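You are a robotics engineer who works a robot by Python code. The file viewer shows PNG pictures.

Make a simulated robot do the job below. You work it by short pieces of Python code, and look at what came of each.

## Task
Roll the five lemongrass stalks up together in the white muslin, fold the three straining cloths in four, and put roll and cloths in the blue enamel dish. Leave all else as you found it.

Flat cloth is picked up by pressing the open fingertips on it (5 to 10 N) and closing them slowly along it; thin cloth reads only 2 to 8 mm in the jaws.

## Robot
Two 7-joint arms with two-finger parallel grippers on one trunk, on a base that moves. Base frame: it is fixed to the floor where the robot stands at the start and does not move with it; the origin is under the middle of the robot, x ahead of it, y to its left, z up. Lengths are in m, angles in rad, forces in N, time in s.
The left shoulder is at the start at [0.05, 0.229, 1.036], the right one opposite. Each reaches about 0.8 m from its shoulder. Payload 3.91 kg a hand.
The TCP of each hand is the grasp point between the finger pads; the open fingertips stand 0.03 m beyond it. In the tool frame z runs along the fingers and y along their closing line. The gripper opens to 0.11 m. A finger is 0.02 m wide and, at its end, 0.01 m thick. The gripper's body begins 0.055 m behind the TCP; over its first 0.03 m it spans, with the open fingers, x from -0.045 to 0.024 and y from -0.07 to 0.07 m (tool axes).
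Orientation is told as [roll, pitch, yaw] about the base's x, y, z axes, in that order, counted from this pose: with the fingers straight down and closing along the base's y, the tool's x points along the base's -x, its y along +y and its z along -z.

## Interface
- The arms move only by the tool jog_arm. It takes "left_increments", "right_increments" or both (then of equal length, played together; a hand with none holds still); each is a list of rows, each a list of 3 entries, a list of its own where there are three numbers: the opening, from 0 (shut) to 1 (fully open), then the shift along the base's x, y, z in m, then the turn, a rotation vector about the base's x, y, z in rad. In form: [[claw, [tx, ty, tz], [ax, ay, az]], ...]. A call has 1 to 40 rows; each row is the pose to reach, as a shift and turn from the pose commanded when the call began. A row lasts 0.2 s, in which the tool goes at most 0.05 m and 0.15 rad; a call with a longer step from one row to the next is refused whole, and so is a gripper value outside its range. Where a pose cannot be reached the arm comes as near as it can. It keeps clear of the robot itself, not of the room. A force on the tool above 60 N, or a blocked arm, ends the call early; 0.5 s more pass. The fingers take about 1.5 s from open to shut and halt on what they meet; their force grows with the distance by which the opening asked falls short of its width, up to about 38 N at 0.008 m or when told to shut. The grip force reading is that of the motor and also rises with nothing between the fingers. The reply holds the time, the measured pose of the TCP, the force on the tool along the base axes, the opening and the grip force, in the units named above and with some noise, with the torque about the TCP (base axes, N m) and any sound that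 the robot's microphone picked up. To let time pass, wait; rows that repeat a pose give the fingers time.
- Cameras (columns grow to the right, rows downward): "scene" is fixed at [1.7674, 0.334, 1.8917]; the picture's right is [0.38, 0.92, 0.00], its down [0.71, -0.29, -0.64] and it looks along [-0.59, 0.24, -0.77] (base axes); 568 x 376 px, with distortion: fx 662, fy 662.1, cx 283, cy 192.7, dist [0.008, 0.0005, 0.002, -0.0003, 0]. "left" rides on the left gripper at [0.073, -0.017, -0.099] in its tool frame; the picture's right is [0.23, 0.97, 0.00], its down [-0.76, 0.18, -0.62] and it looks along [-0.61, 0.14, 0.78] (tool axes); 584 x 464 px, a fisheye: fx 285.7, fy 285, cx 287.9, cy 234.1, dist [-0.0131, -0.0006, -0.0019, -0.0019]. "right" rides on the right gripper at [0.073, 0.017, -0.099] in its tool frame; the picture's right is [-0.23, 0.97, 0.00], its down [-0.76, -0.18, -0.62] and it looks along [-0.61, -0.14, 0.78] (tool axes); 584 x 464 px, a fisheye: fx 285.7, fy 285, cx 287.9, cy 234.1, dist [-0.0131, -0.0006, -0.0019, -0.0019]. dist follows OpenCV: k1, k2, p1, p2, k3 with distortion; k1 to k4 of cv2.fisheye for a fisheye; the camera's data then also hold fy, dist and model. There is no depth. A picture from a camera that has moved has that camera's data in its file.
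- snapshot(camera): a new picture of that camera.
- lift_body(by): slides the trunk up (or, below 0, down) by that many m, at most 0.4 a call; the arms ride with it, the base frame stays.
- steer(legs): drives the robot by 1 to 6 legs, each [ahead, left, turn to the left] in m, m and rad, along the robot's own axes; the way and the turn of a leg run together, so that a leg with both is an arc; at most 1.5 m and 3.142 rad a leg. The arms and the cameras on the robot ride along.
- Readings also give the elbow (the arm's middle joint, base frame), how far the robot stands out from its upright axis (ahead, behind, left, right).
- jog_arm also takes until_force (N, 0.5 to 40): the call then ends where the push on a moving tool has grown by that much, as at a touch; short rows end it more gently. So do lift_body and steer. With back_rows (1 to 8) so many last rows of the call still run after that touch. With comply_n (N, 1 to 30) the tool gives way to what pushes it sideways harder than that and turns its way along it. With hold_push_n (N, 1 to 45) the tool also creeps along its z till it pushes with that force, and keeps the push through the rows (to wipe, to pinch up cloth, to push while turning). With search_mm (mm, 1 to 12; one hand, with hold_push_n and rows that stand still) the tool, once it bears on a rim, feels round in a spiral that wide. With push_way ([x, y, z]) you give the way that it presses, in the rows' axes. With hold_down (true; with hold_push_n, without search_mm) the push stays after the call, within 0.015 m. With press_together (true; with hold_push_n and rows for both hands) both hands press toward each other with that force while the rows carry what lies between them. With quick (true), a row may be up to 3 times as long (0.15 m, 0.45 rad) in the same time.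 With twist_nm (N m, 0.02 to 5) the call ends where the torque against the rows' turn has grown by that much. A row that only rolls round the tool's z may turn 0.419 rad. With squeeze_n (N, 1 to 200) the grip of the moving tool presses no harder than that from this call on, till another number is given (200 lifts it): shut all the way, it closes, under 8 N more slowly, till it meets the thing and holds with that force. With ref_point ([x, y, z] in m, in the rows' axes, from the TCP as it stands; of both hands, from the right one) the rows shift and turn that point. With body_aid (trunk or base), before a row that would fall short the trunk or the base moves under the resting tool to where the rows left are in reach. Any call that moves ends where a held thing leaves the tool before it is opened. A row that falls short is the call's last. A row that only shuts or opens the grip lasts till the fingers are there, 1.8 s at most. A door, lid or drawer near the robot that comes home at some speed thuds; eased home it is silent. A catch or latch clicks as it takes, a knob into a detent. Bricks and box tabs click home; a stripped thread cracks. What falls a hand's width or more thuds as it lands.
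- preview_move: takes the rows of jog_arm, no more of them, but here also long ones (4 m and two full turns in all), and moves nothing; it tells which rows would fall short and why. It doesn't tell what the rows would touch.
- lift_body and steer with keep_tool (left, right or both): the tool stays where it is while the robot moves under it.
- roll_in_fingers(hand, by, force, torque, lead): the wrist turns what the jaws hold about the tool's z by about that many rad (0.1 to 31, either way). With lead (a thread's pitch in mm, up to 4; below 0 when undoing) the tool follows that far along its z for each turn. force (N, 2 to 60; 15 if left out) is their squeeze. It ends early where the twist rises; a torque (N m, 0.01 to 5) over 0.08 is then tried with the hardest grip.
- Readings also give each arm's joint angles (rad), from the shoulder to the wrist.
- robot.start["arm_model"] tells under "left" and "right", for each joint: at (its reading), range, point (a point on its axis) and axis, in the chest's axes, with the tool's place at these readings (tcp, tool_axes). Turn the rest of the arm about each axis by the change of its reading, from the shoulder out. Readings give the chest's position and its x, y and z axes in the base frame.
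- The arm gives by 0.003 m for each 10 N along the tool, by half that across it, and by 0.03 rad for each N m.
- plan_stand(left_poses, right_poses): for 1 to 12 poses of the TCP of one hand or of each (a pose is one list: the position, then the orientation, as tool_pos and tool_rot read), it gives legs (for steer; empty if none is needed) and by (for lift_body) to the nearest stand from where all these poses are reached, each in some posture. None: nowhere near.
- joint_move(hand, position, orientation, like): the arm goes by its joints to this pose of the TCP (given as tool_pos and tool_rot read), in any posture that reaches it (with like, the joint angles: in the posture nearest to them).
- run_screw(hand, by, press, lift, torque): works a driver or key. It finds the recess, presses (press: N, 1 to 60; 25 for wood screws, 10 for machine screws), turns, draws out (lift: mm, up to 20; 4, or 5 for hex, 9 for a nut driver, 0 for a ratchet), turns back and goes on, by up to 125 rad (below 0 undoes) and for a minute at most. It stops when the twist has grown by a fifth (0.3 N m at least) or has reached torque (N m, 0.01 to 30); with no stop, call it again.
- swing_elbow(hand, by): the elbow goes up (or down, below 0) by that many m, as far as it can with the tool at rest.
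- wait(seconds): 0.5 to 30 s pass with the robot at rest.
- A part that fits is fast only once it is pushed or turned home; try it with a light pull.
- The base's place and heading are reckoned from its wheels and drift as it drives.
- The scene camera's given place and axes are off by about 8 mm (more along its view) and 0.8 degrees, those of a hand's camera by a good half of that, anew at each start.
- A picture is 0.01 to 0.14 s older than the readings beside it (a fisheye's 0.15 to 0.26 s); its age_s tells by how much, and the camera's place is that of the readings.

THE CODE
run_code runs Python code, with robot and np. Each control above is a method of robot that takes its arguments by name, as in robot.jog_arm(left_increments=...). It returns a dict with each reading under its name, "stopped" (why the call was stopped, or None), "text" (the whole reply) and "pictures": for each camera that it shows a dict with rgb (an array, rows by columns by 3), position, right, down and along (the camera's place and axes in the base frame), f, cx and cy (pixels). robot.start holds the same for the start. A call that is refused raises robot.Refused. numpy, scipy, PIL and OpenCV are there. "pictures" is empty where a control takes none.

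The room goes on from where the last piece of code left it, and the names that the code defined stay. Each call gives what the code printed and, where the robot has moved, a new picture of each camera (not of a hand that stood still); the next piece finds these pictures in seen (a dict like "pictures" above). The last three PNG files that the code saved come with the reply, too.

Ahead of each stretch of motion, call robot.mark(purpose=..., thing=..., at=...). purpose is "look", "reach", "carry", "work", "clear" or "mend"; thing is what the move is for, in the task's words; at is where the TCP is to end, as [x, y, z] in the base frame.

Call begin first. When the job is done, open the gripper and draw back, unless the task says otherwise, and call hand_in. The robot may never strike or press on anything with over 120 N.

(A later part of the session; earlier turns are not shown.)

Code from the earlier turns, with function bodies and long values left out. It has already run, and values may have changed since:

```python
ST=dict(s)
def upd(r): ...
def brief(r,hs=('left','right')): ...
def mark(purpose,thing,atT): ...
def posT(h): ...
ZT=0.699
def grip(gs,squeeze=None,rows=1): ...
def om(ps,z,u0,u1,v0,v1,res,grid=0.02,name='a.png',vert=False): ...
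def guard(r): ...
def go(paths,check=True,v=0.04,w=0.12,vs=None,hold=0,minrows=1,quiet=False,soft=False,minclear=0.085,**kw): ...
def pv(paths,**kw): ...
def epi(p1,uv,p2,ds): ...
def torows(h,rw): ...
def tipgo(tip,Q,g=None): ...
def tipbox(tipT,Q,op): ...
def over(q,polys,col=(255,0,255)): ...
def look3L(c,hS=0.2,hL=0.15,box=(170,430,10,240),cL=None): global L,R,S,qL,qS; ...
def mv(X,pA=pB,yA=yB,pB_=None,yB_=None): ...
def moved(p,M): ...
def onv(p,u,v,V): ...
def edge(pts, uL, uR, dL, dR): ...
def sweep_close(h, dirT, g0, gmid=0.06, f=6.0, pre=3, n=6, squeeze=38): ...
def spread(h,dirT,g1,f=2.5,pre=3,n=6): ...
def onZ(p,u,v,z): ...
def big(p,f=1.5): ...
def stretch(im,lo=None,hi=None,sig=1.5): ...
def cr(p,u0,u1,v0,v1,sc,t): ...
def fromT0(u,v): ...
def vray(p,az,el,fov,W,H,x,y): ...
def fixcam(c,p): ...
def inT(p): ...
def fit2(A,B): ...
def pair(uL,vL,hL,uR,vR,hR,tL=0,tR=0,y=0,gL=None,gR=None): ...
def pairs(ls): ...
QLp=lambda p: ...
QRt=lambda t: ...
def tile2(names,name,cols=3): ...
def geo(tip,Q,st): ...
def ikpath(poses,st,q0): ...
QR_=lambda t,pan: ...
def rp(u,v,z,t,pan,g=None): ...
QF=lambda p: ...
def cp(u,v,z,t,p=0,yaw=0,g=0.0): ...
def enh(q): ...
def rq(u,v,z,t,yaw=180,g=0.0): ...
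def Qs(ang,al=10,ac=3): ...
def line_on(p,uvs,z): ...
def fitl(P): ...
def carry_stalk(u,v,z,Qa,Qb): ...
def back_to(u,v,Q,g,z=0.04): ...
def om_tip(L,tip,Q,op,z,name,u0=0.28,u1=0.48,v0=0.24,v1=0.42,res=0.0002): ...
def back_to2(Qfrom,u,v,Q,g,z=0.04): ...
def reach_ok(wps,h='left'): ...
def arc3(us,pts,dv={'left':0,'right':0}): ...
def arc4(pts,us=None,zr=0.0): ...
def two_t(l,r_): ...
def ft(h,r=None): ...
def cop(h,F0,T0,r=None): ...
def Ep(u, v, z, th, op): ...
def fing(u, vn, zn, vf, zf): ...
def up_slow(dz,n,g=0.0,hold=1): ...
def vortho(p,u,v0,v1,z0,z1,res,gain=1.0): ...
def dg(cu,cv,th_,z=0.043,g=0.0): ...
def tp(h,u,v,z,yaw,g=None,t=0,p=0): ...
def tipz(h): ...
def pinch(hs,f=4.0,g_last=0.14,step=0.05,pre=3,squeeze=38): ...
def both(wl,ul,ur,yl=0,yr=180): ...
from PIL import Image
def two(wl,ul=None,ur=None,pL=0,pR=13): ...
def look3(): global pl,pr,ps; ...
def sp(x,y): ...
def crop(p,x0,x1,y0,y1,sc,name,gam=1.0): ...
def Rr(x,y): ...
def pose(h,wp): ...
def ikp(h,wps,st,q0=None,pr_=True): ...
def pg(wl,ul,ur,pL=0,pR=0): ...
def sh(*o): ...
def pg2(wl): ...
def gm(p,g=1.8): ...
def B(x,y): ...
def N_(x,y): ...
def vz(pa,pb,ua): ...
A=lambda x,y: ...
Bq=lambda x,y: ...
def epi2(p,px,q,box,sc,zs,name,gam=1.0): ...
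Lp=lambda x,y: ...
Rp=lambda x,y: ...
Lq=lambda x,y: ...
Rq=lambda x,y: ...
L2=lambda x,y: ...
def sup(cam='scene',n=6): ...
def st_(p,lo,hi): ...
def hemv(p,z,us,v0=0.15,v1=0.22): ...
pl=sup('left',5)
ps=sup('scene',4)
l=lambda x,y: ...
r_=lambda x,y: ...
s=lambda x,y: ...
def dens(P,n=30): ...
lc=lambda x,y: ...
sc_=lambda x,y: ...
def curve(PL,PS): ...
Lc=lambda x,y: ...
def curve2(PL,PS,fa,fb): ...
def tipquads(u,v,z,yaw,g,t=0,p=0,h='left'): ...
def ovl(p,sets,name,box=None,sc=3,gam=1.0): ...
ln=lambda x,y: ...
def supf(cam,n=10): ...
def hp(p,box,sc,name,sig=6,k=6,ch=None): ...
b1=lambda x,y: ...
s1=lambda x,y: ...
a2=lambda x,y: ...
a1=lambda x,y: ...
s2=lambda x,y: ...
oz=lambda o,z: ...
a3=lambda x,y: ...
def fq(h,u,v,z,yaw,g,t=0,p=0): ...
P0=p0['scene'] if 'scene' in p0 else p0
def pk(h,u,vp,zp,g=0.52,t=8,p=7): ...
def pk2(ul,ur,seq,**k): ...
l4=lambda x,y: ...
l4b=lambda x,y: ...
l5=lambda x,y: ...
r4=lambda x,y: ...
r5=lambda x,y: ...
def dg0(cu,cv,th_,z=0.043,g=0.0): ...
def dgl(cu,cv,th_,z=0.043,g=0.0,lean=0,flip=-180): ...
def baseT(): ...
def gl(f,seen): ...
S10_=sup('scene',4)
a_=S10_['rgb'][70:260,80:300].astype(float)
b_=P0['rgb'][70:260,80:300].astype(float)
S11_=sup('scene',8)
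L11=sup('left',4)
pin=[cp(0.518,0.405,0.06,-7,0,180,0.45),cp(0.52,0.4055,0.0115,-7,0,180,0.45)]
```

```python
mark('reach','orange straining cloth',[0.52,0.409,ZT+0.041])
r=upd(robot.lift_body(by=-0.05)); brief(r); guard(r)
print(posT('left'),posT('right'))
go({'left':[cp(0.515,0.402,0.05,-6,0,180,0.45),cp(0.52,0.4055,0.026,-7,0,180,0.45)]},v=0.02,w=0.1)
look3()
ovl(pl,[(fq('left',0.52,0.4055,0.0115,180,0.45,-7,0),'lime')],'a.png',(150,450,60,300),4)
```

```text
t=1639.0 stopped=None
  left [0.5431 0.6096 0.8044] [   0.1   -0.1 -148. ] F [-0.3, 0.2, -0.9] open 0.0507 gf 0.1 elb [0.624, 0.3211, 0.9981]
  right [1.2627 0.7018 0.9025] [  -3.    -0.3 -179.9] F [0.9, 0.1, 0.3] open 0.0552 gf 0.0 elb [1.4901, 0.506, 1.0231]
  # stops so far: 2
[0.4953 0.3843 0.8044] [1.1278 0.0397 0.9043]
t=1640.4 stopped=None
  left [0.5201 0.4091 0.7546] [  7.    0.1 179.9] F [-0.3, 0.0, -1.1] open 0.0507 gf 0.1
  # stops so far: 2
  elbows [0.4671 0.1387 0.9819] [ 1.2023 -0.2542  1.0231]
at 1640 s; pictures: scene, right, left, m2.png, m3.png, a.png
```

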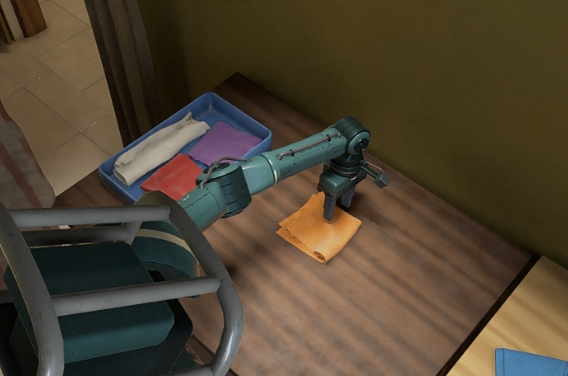

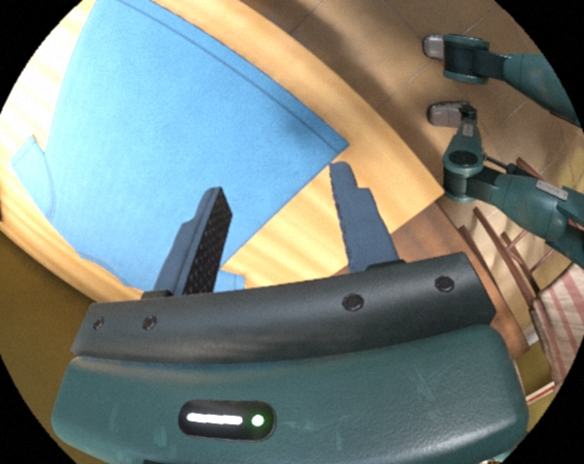

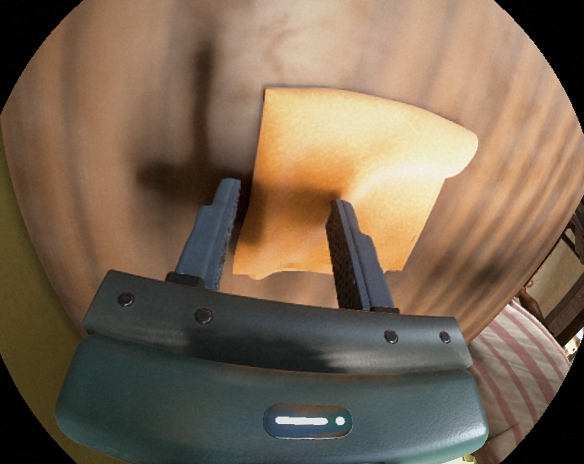

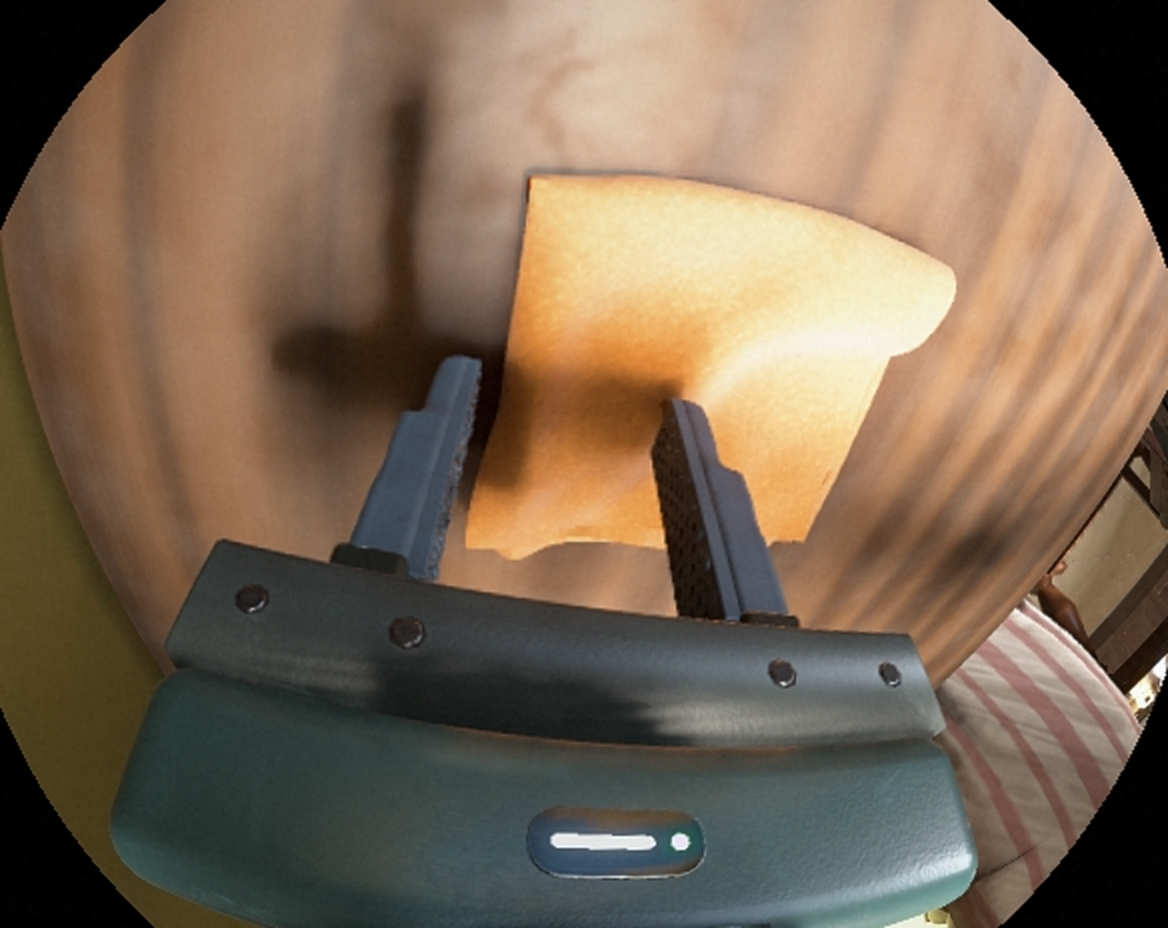

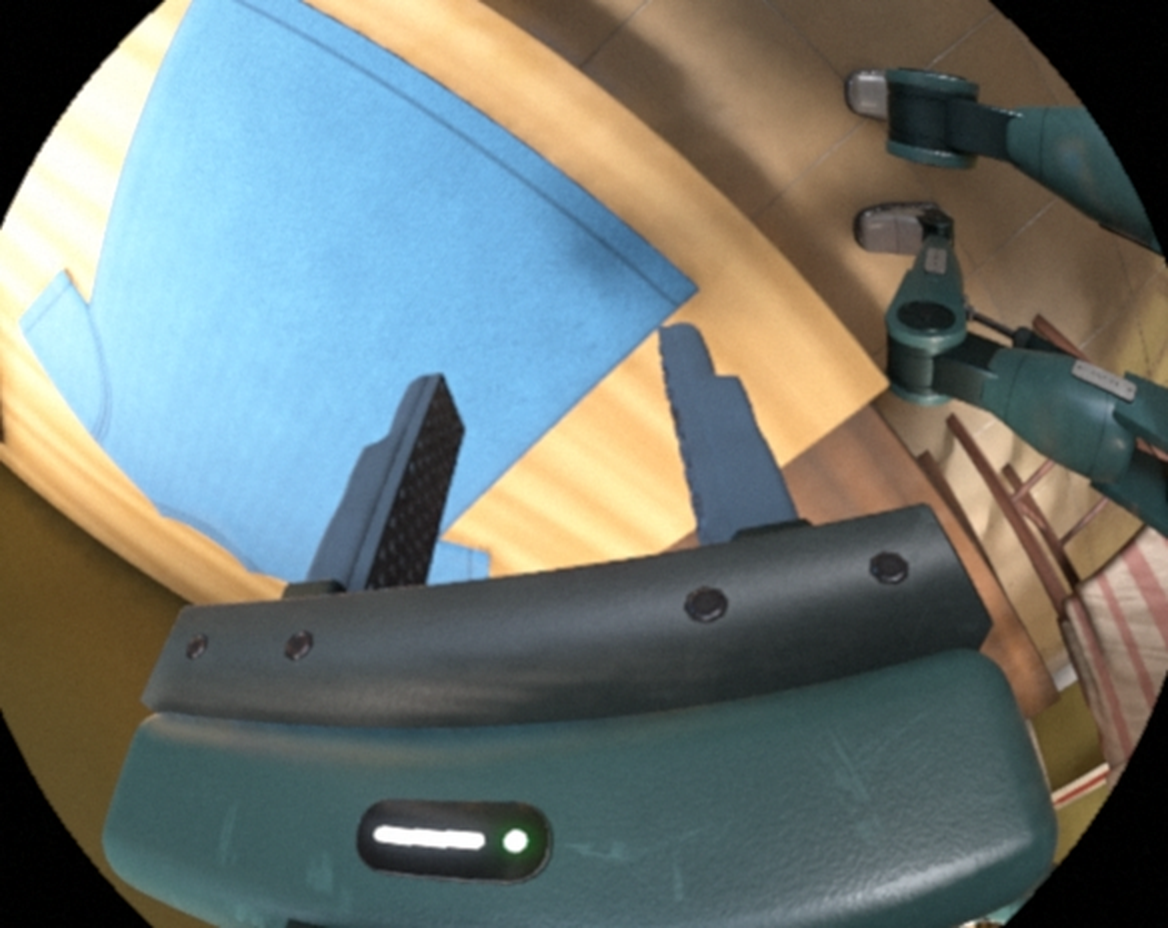

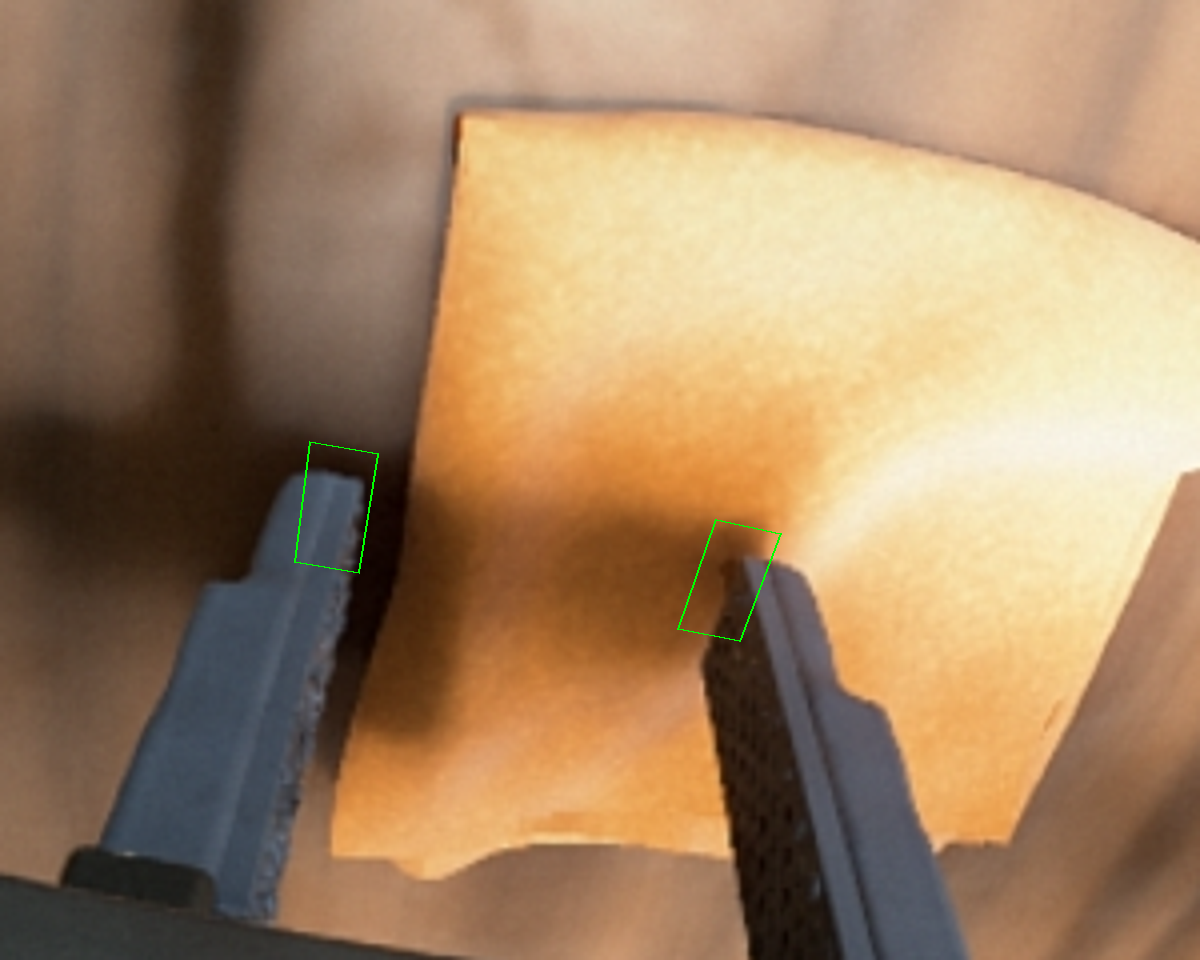

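```python
go({'left':[cp(0.52,0.4045,0.0115,-7,0,180,0.45)]},v=0.006,until_force=7,soft=True)
sweep_close('left',(0,-1),0.45,gmid=0.14,pre=3,n=7)
look3()
crop(pl,150,450,60,300,4,'a.png')
```

```text
t=1641.6 stopped=None
  left [0.5193 0.4083 0.7398] [  6.9   0.1 179.9] F [-0.3, 0.1, -0.7] open 0.0507 gf 0.0
  # stops so far: 2
  elbows [0.4715 0.1379 0.9778] [ 1.2023 -0.2542  1.0231]
t=1648.8 stopped=None
  left [0.5196 0.3915 0.7377] [   7.     0.2 -179.8] F [0.0, 1.7, 6.3] open 0.0081 gf 8.6
  # stops so far: 2
at 1649 s; pictures: scene, left, m2.png, m3.png, a.png
```

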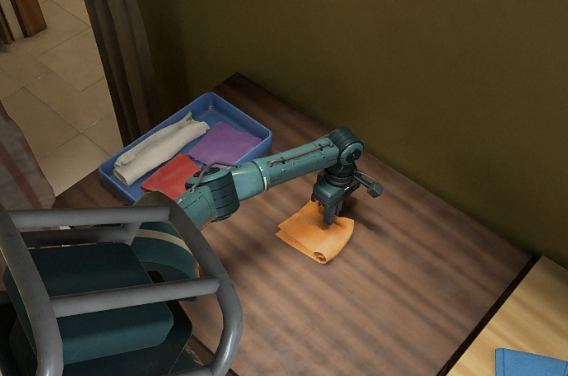

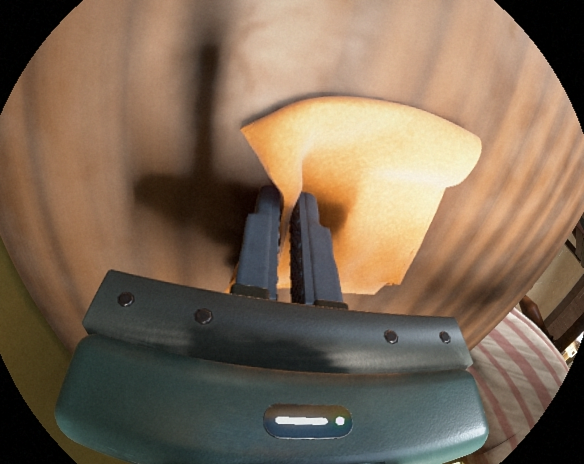

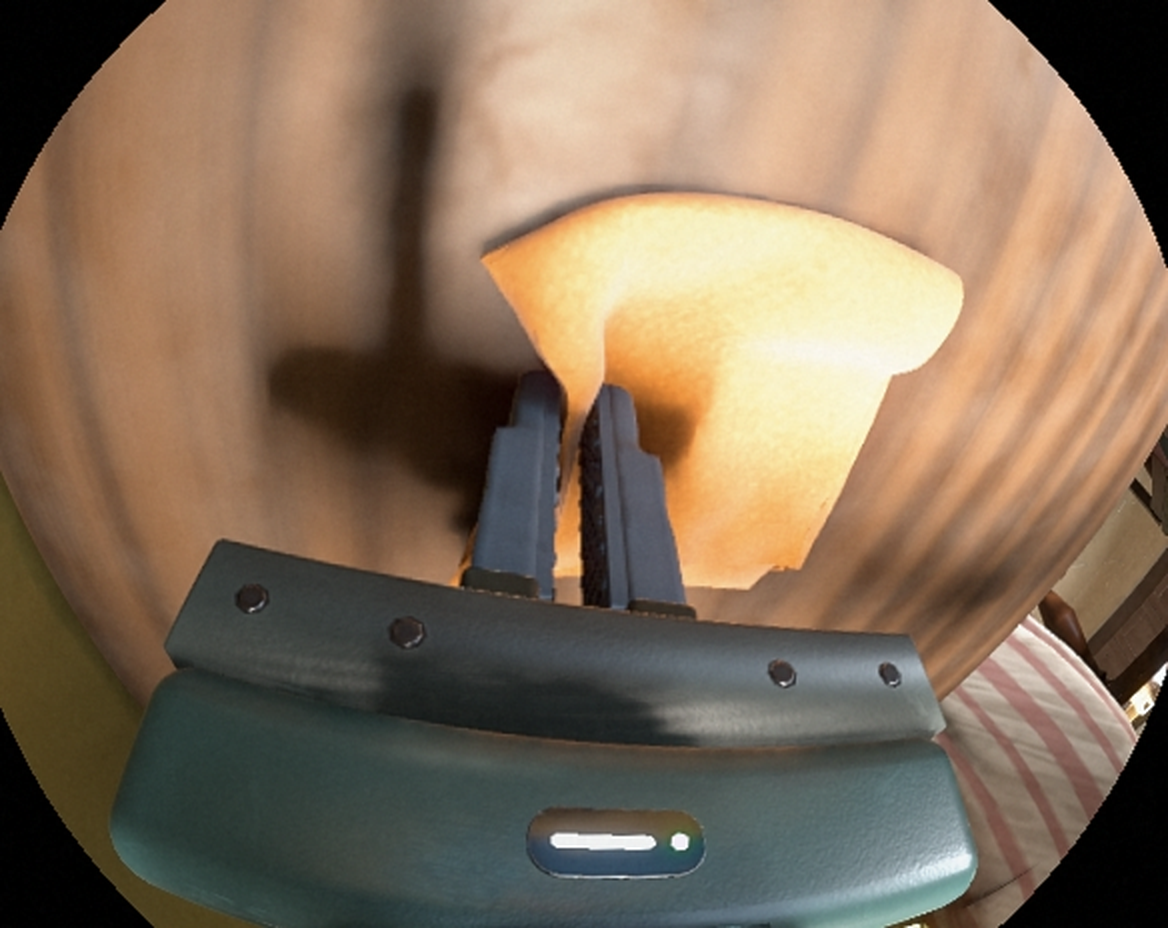

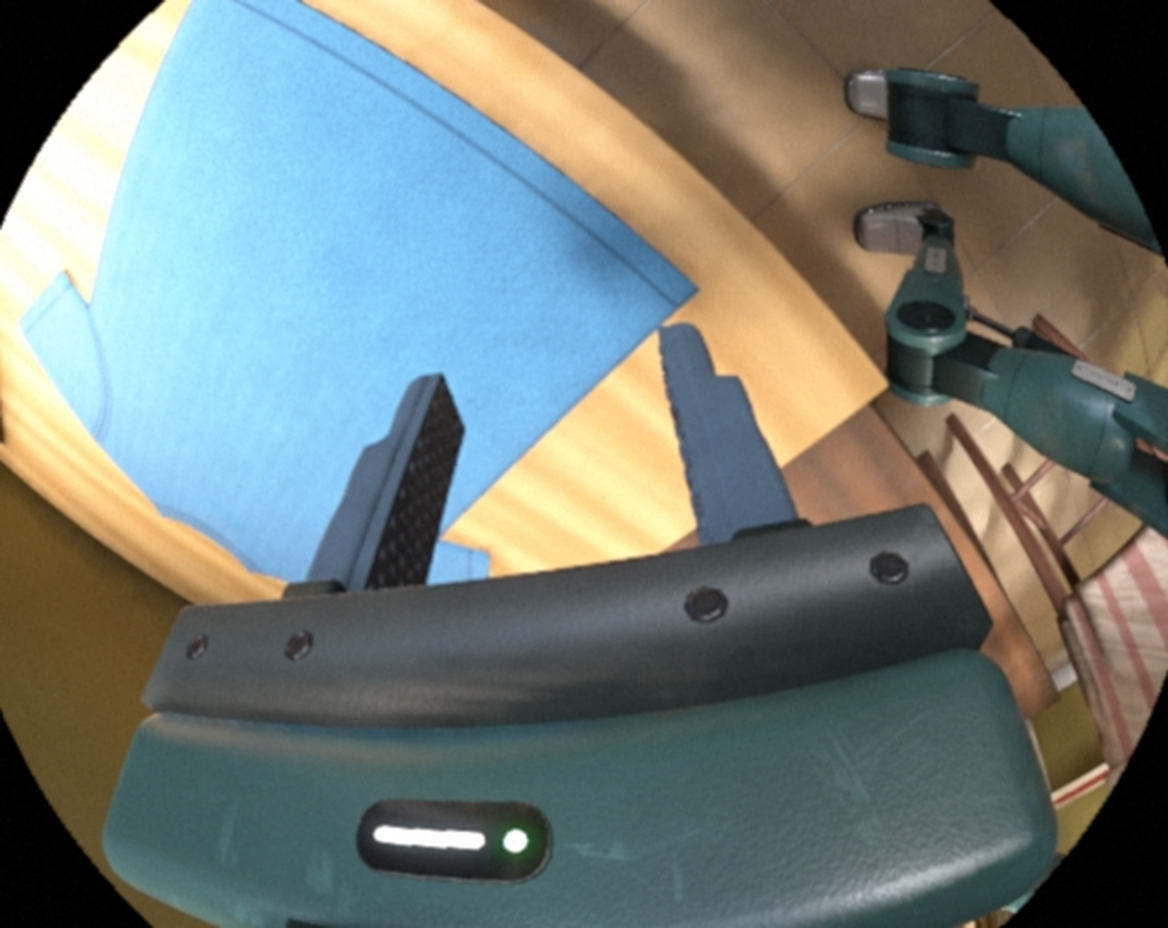

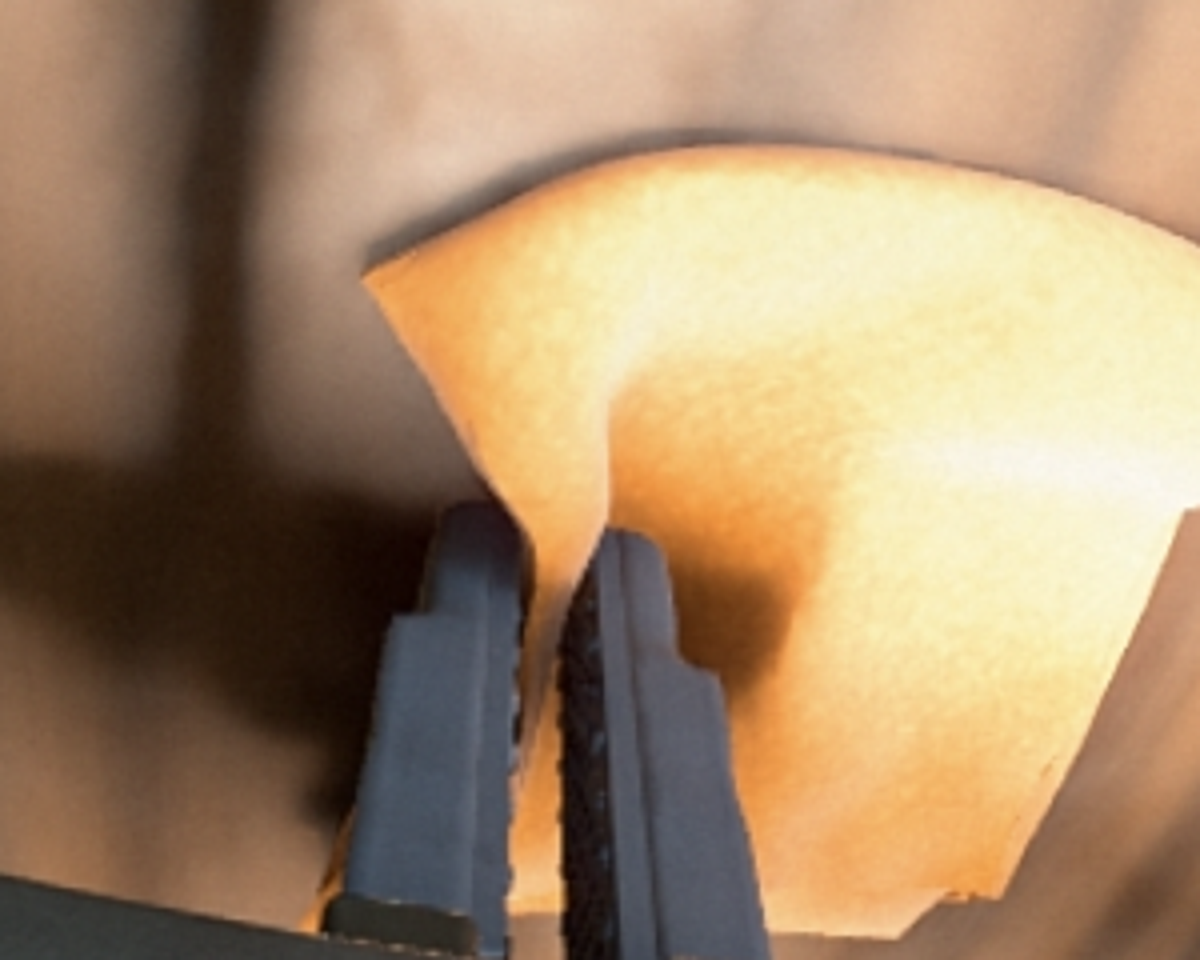

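```python
mark('carry','orange straining cloth',[0.50,0.32,ZT+0.21])
go({'left':[cp(0.52,0.383,0.035,-5,0,180),cp(0.52,0.362,0.078,-2,0,180),cp(0.518,0.335,0.115,0,0,178),cp(0.51,0.322,0.155,0,0,170),cp(0.495,0.32,0.185,0,0,158)]},v=0.018,w=0.1)
look3()
Image.fromarray(ps['rgb'][100:290,230:420]).resize((950,950),Image.LANCZOS).save('a.png')
```

```text
t=1652.0 stopped=None
  left [0.4947 0.3192 0.9117] [  0.1  -0.4 157.9] F [-0.2, 0.2, -1.2] open 0.0042 gf 38.1
  # stops so far: 2
  elbows [0.3331 0.0712 1.0539] [ 1.2023 -0.2542  1.0231]
at 1652 s; pictures: scene, left, m2.png, m3.png, a.png
```

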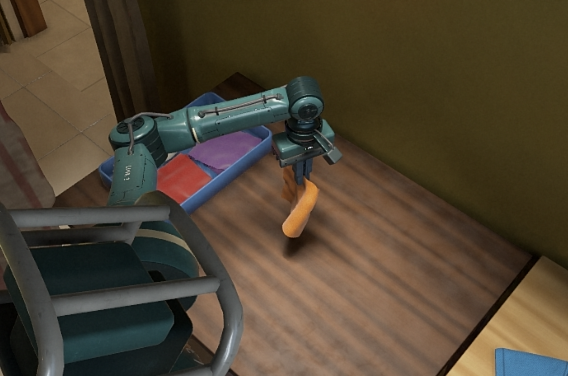

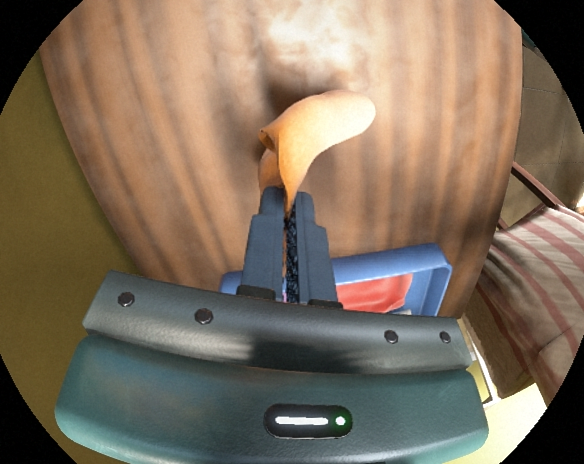

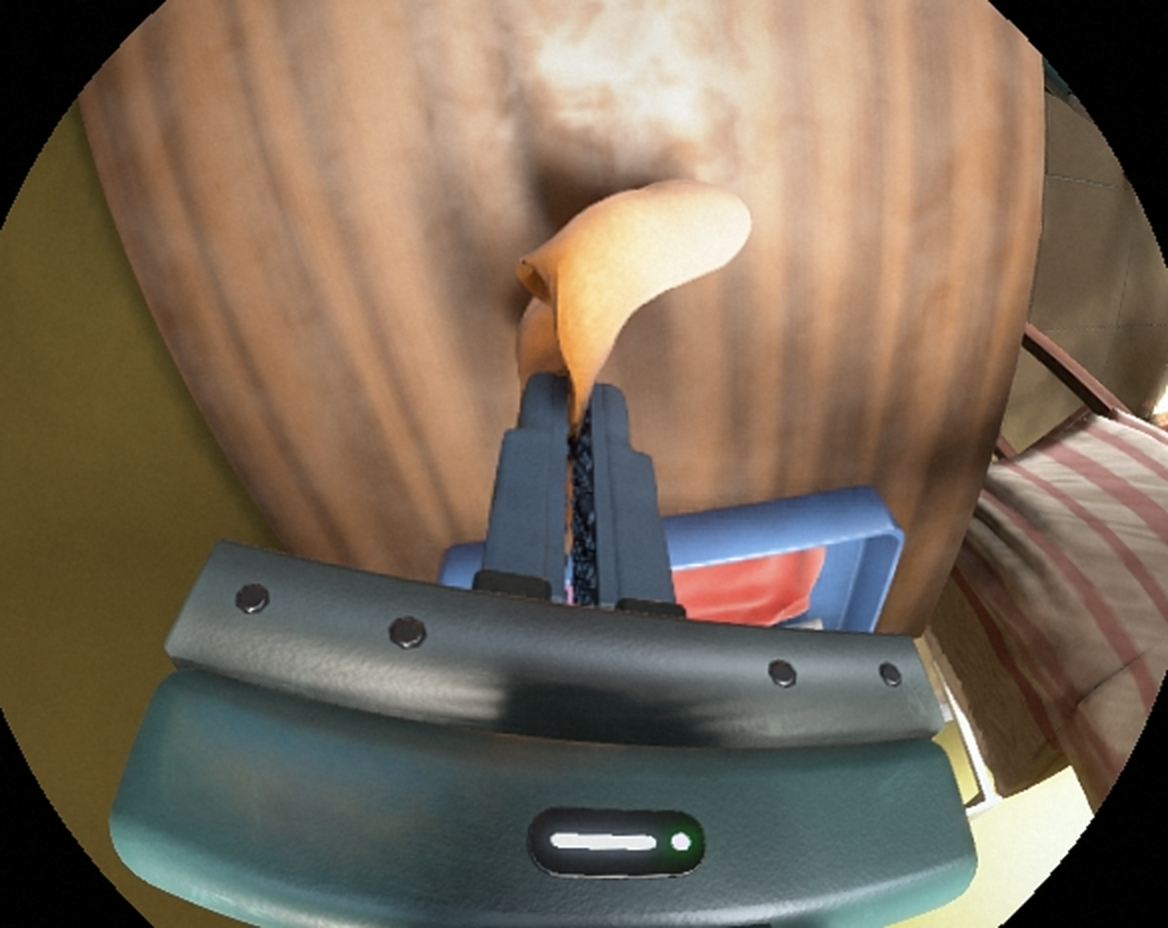

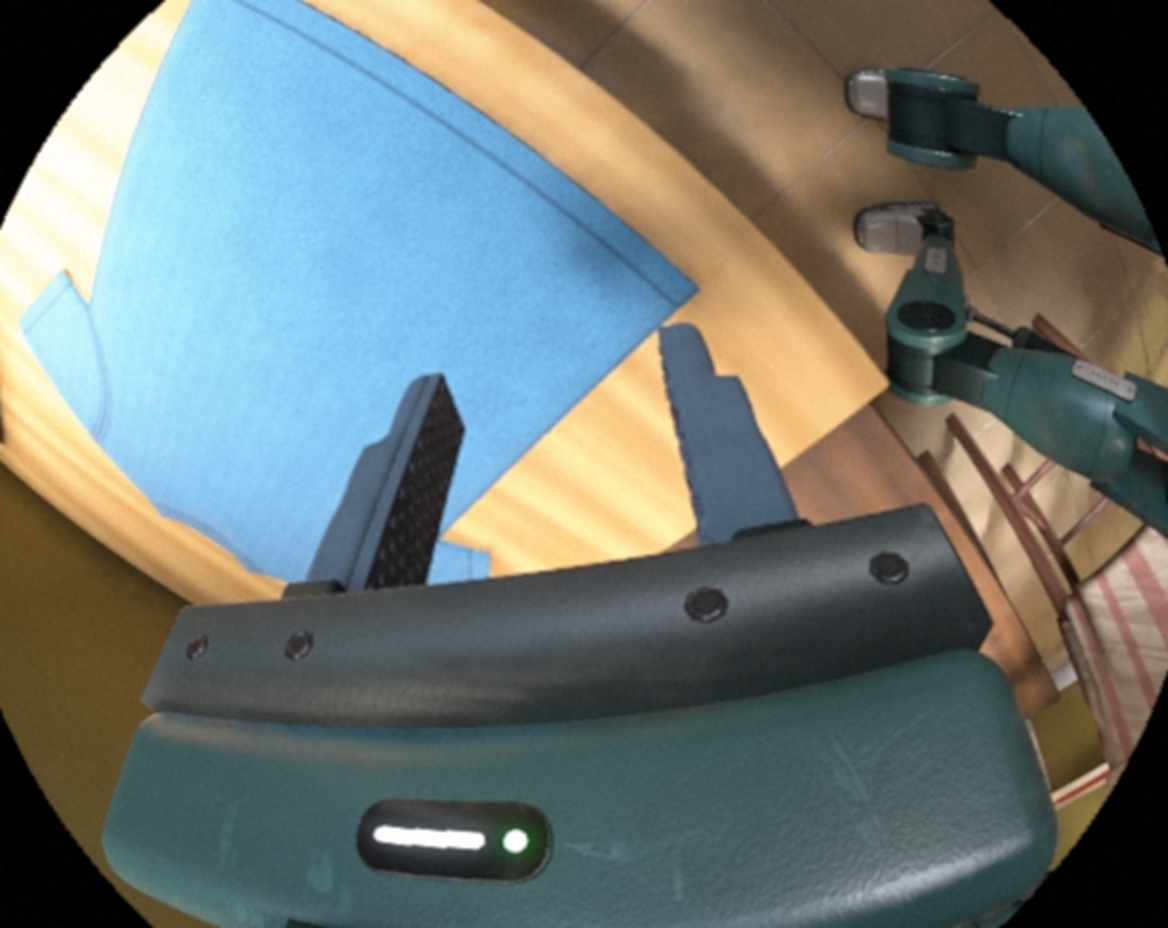

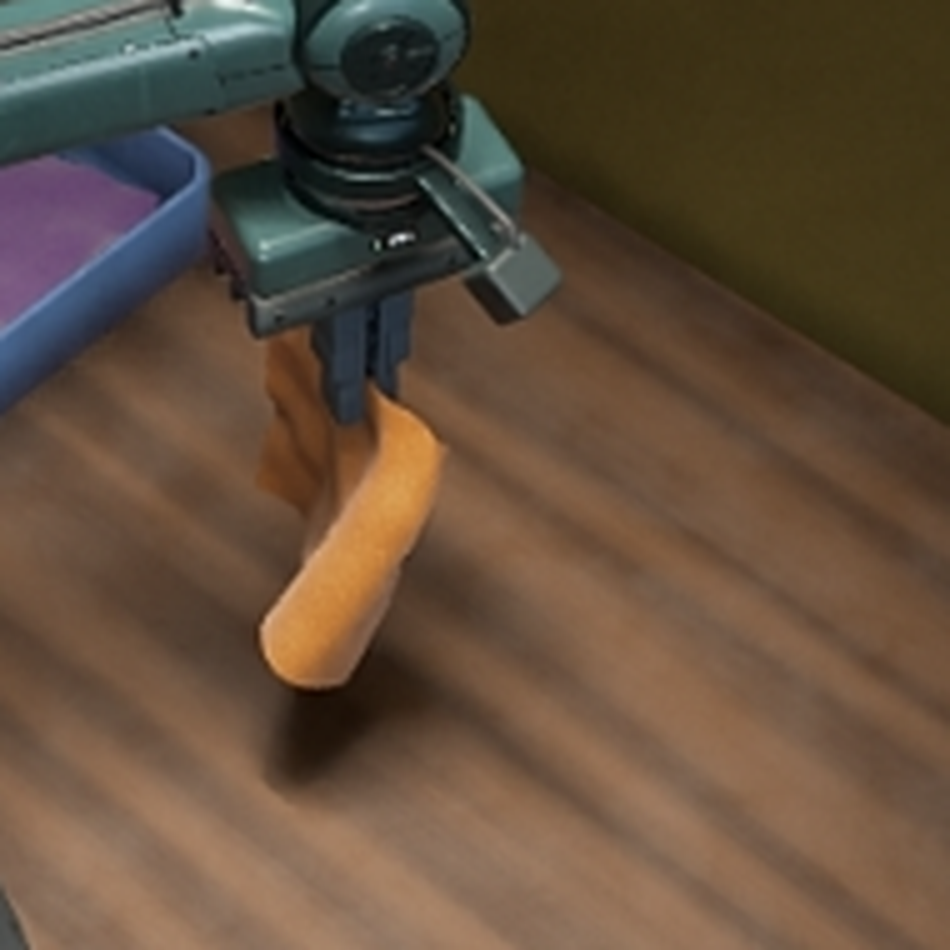

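```python
mark('carry','orange straining cloth',[0.19,0.35,ZT+0.24])
pa_={'left':[cp(0.44,0.32,0.21,0,0,125),cp(0.36,0.325,0.218,3,0,75),cp(0.27,0.335,0.218,5,3,28),cp(0.19,0.35,0.205,8,4,0)]}
lay=[cp(0.189,0.352,0.150,8,3,0),cp(0.189,0.295,0.112,10,2,0),cp(0.189,0.238,0.072,10,1,0),cp(0.189,0.215,0.030,8,0,0)]
pv({'left':pa_['left']+lay},v=0.025,w=0.12)
go(pa_,v=0.022,w=0.11)
look3()
Image.fromarray(ps['rgb'][30:240,90:300]).resize((1050,1050),Image.LANCZOS).save('a.png')
```

```text
34 rows; clear 0.08008613064388691 | every row is in reach
t=1658.0 stopped=None
  left [0.1922 0.3459 0.933 ] [7.9 4.3 0.5] F [-0.5, 0.7, -1.4] open 0.0042 gf 38.0
  # stops so far: 2
  elbows [0.3074 0.0405 1.0731] [ 1.203  -0.2534  1.0229]
at 1659 s; pictures: scene, left, m2.png, m3.png, a.png
```

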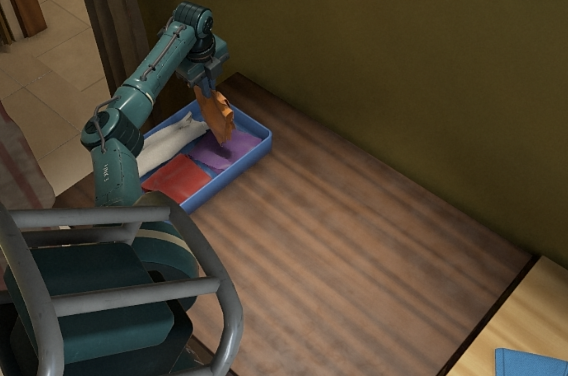

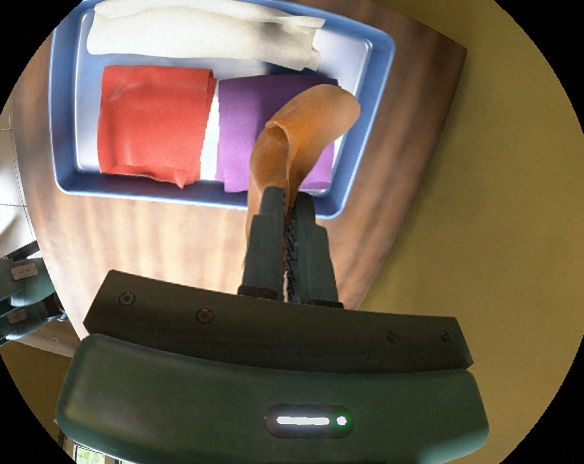

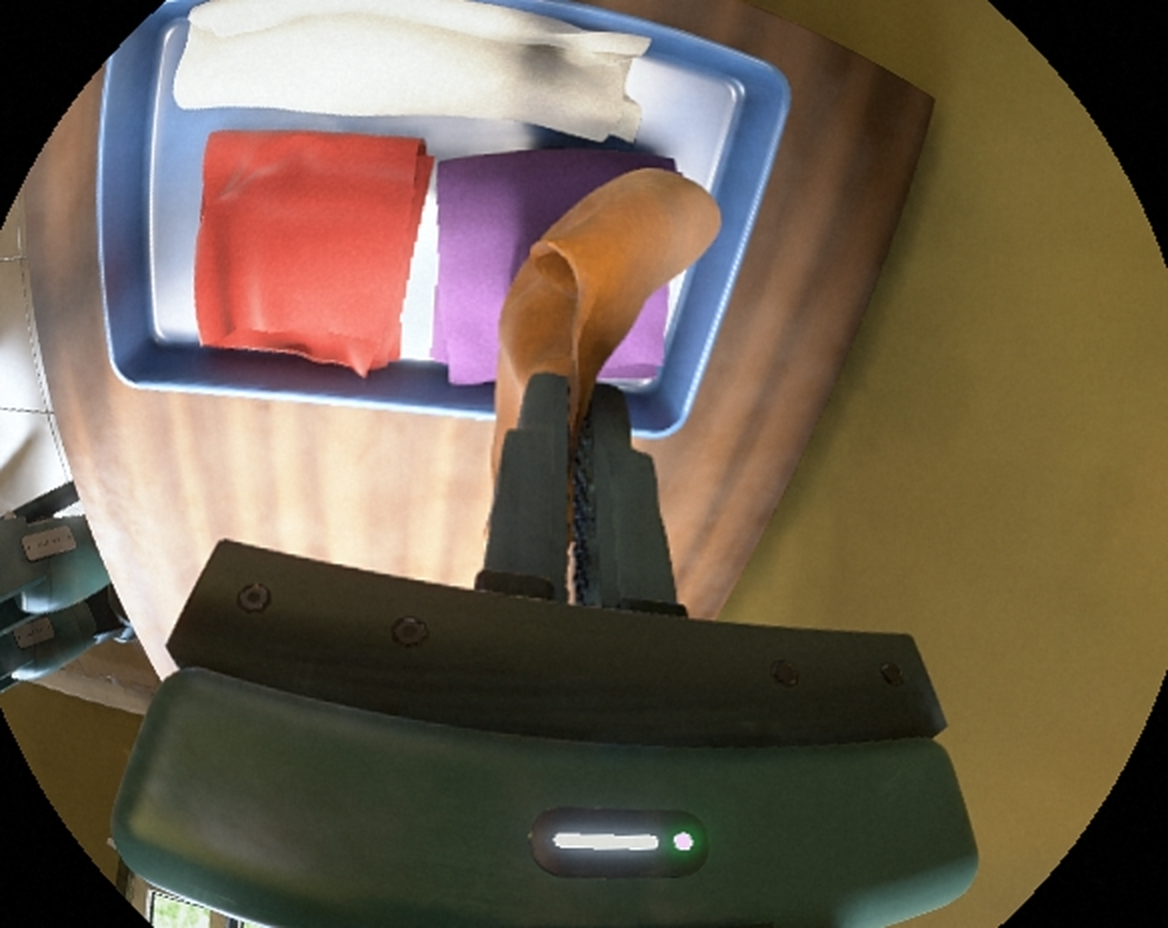

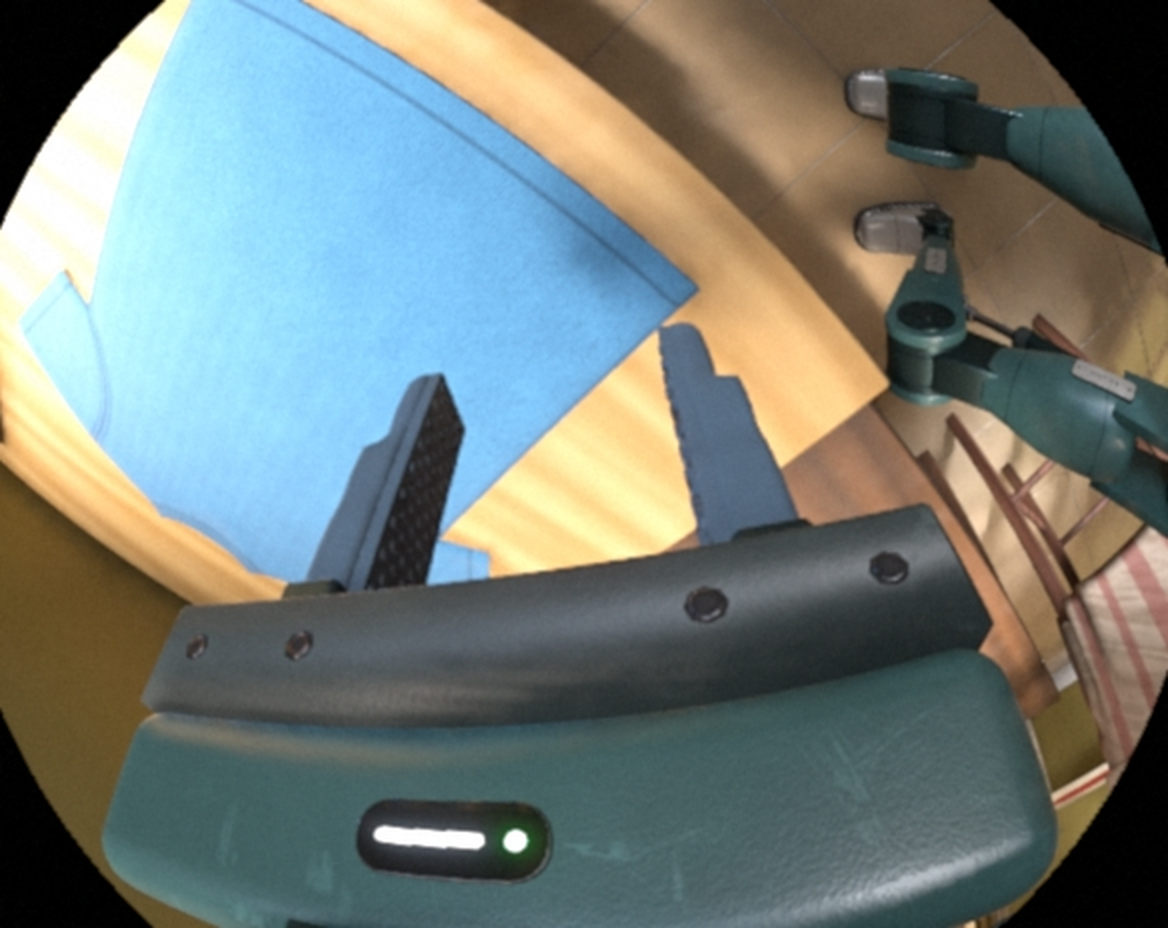

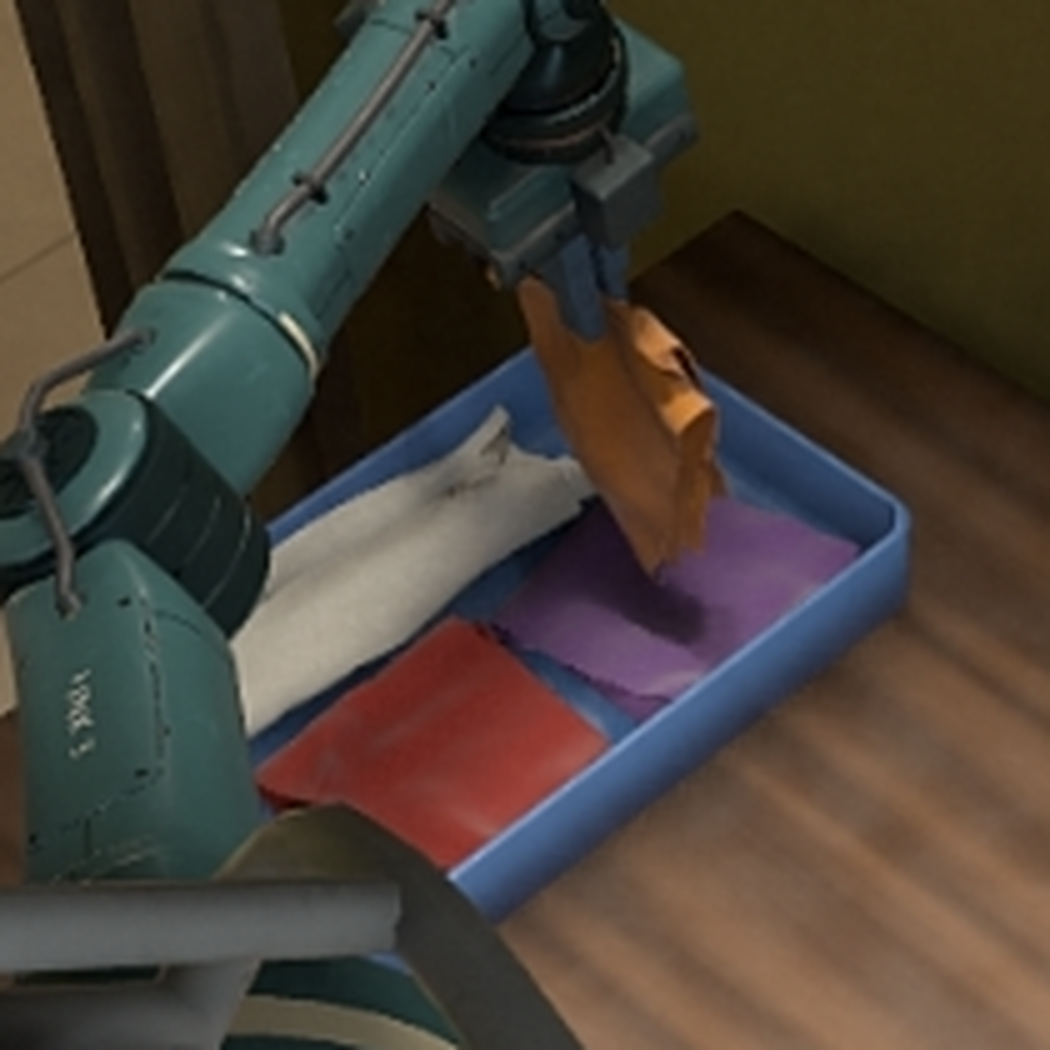

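```python
mark('carry','orange straining cloth',[0.19,0.238,ZT+0.06])
lay=[cp(0.191,0.362,0.150,10,3,0),cp(0.191,0.358,0.128,12,3,0),cp(0.191,0.318,0.104,14,3,0),cp(0.191,0.275,0.073,12,3,0)]
pv({'left':lay+[cp(0.191,0.240,0.03,7,3,0)]})
go({'left':lay},v=0.012,w=0.1)
look3()
Image.fromarray(ps['rgb'][60:240,90:300]).resize((1050,900),Image.LANCZOS).save('a.png')
```

```text
7 rows; clear 0.09187802657489075 | every row is in reach
t=1662.3 stopped=None
  left [0.1927 0.2683 0.801 ] [12.2  2.7  0.5] F [-0.2, 0.7, -1.4] open 0.0042 gf 38.4
  # stops so far: 2
  elbows [ 0.2946 -0.0573  0.9989] [ 1.2023 -0.254   1.0229]
at 1663 s; pictures: scene, left, m2.png, m3.png, a.png
```

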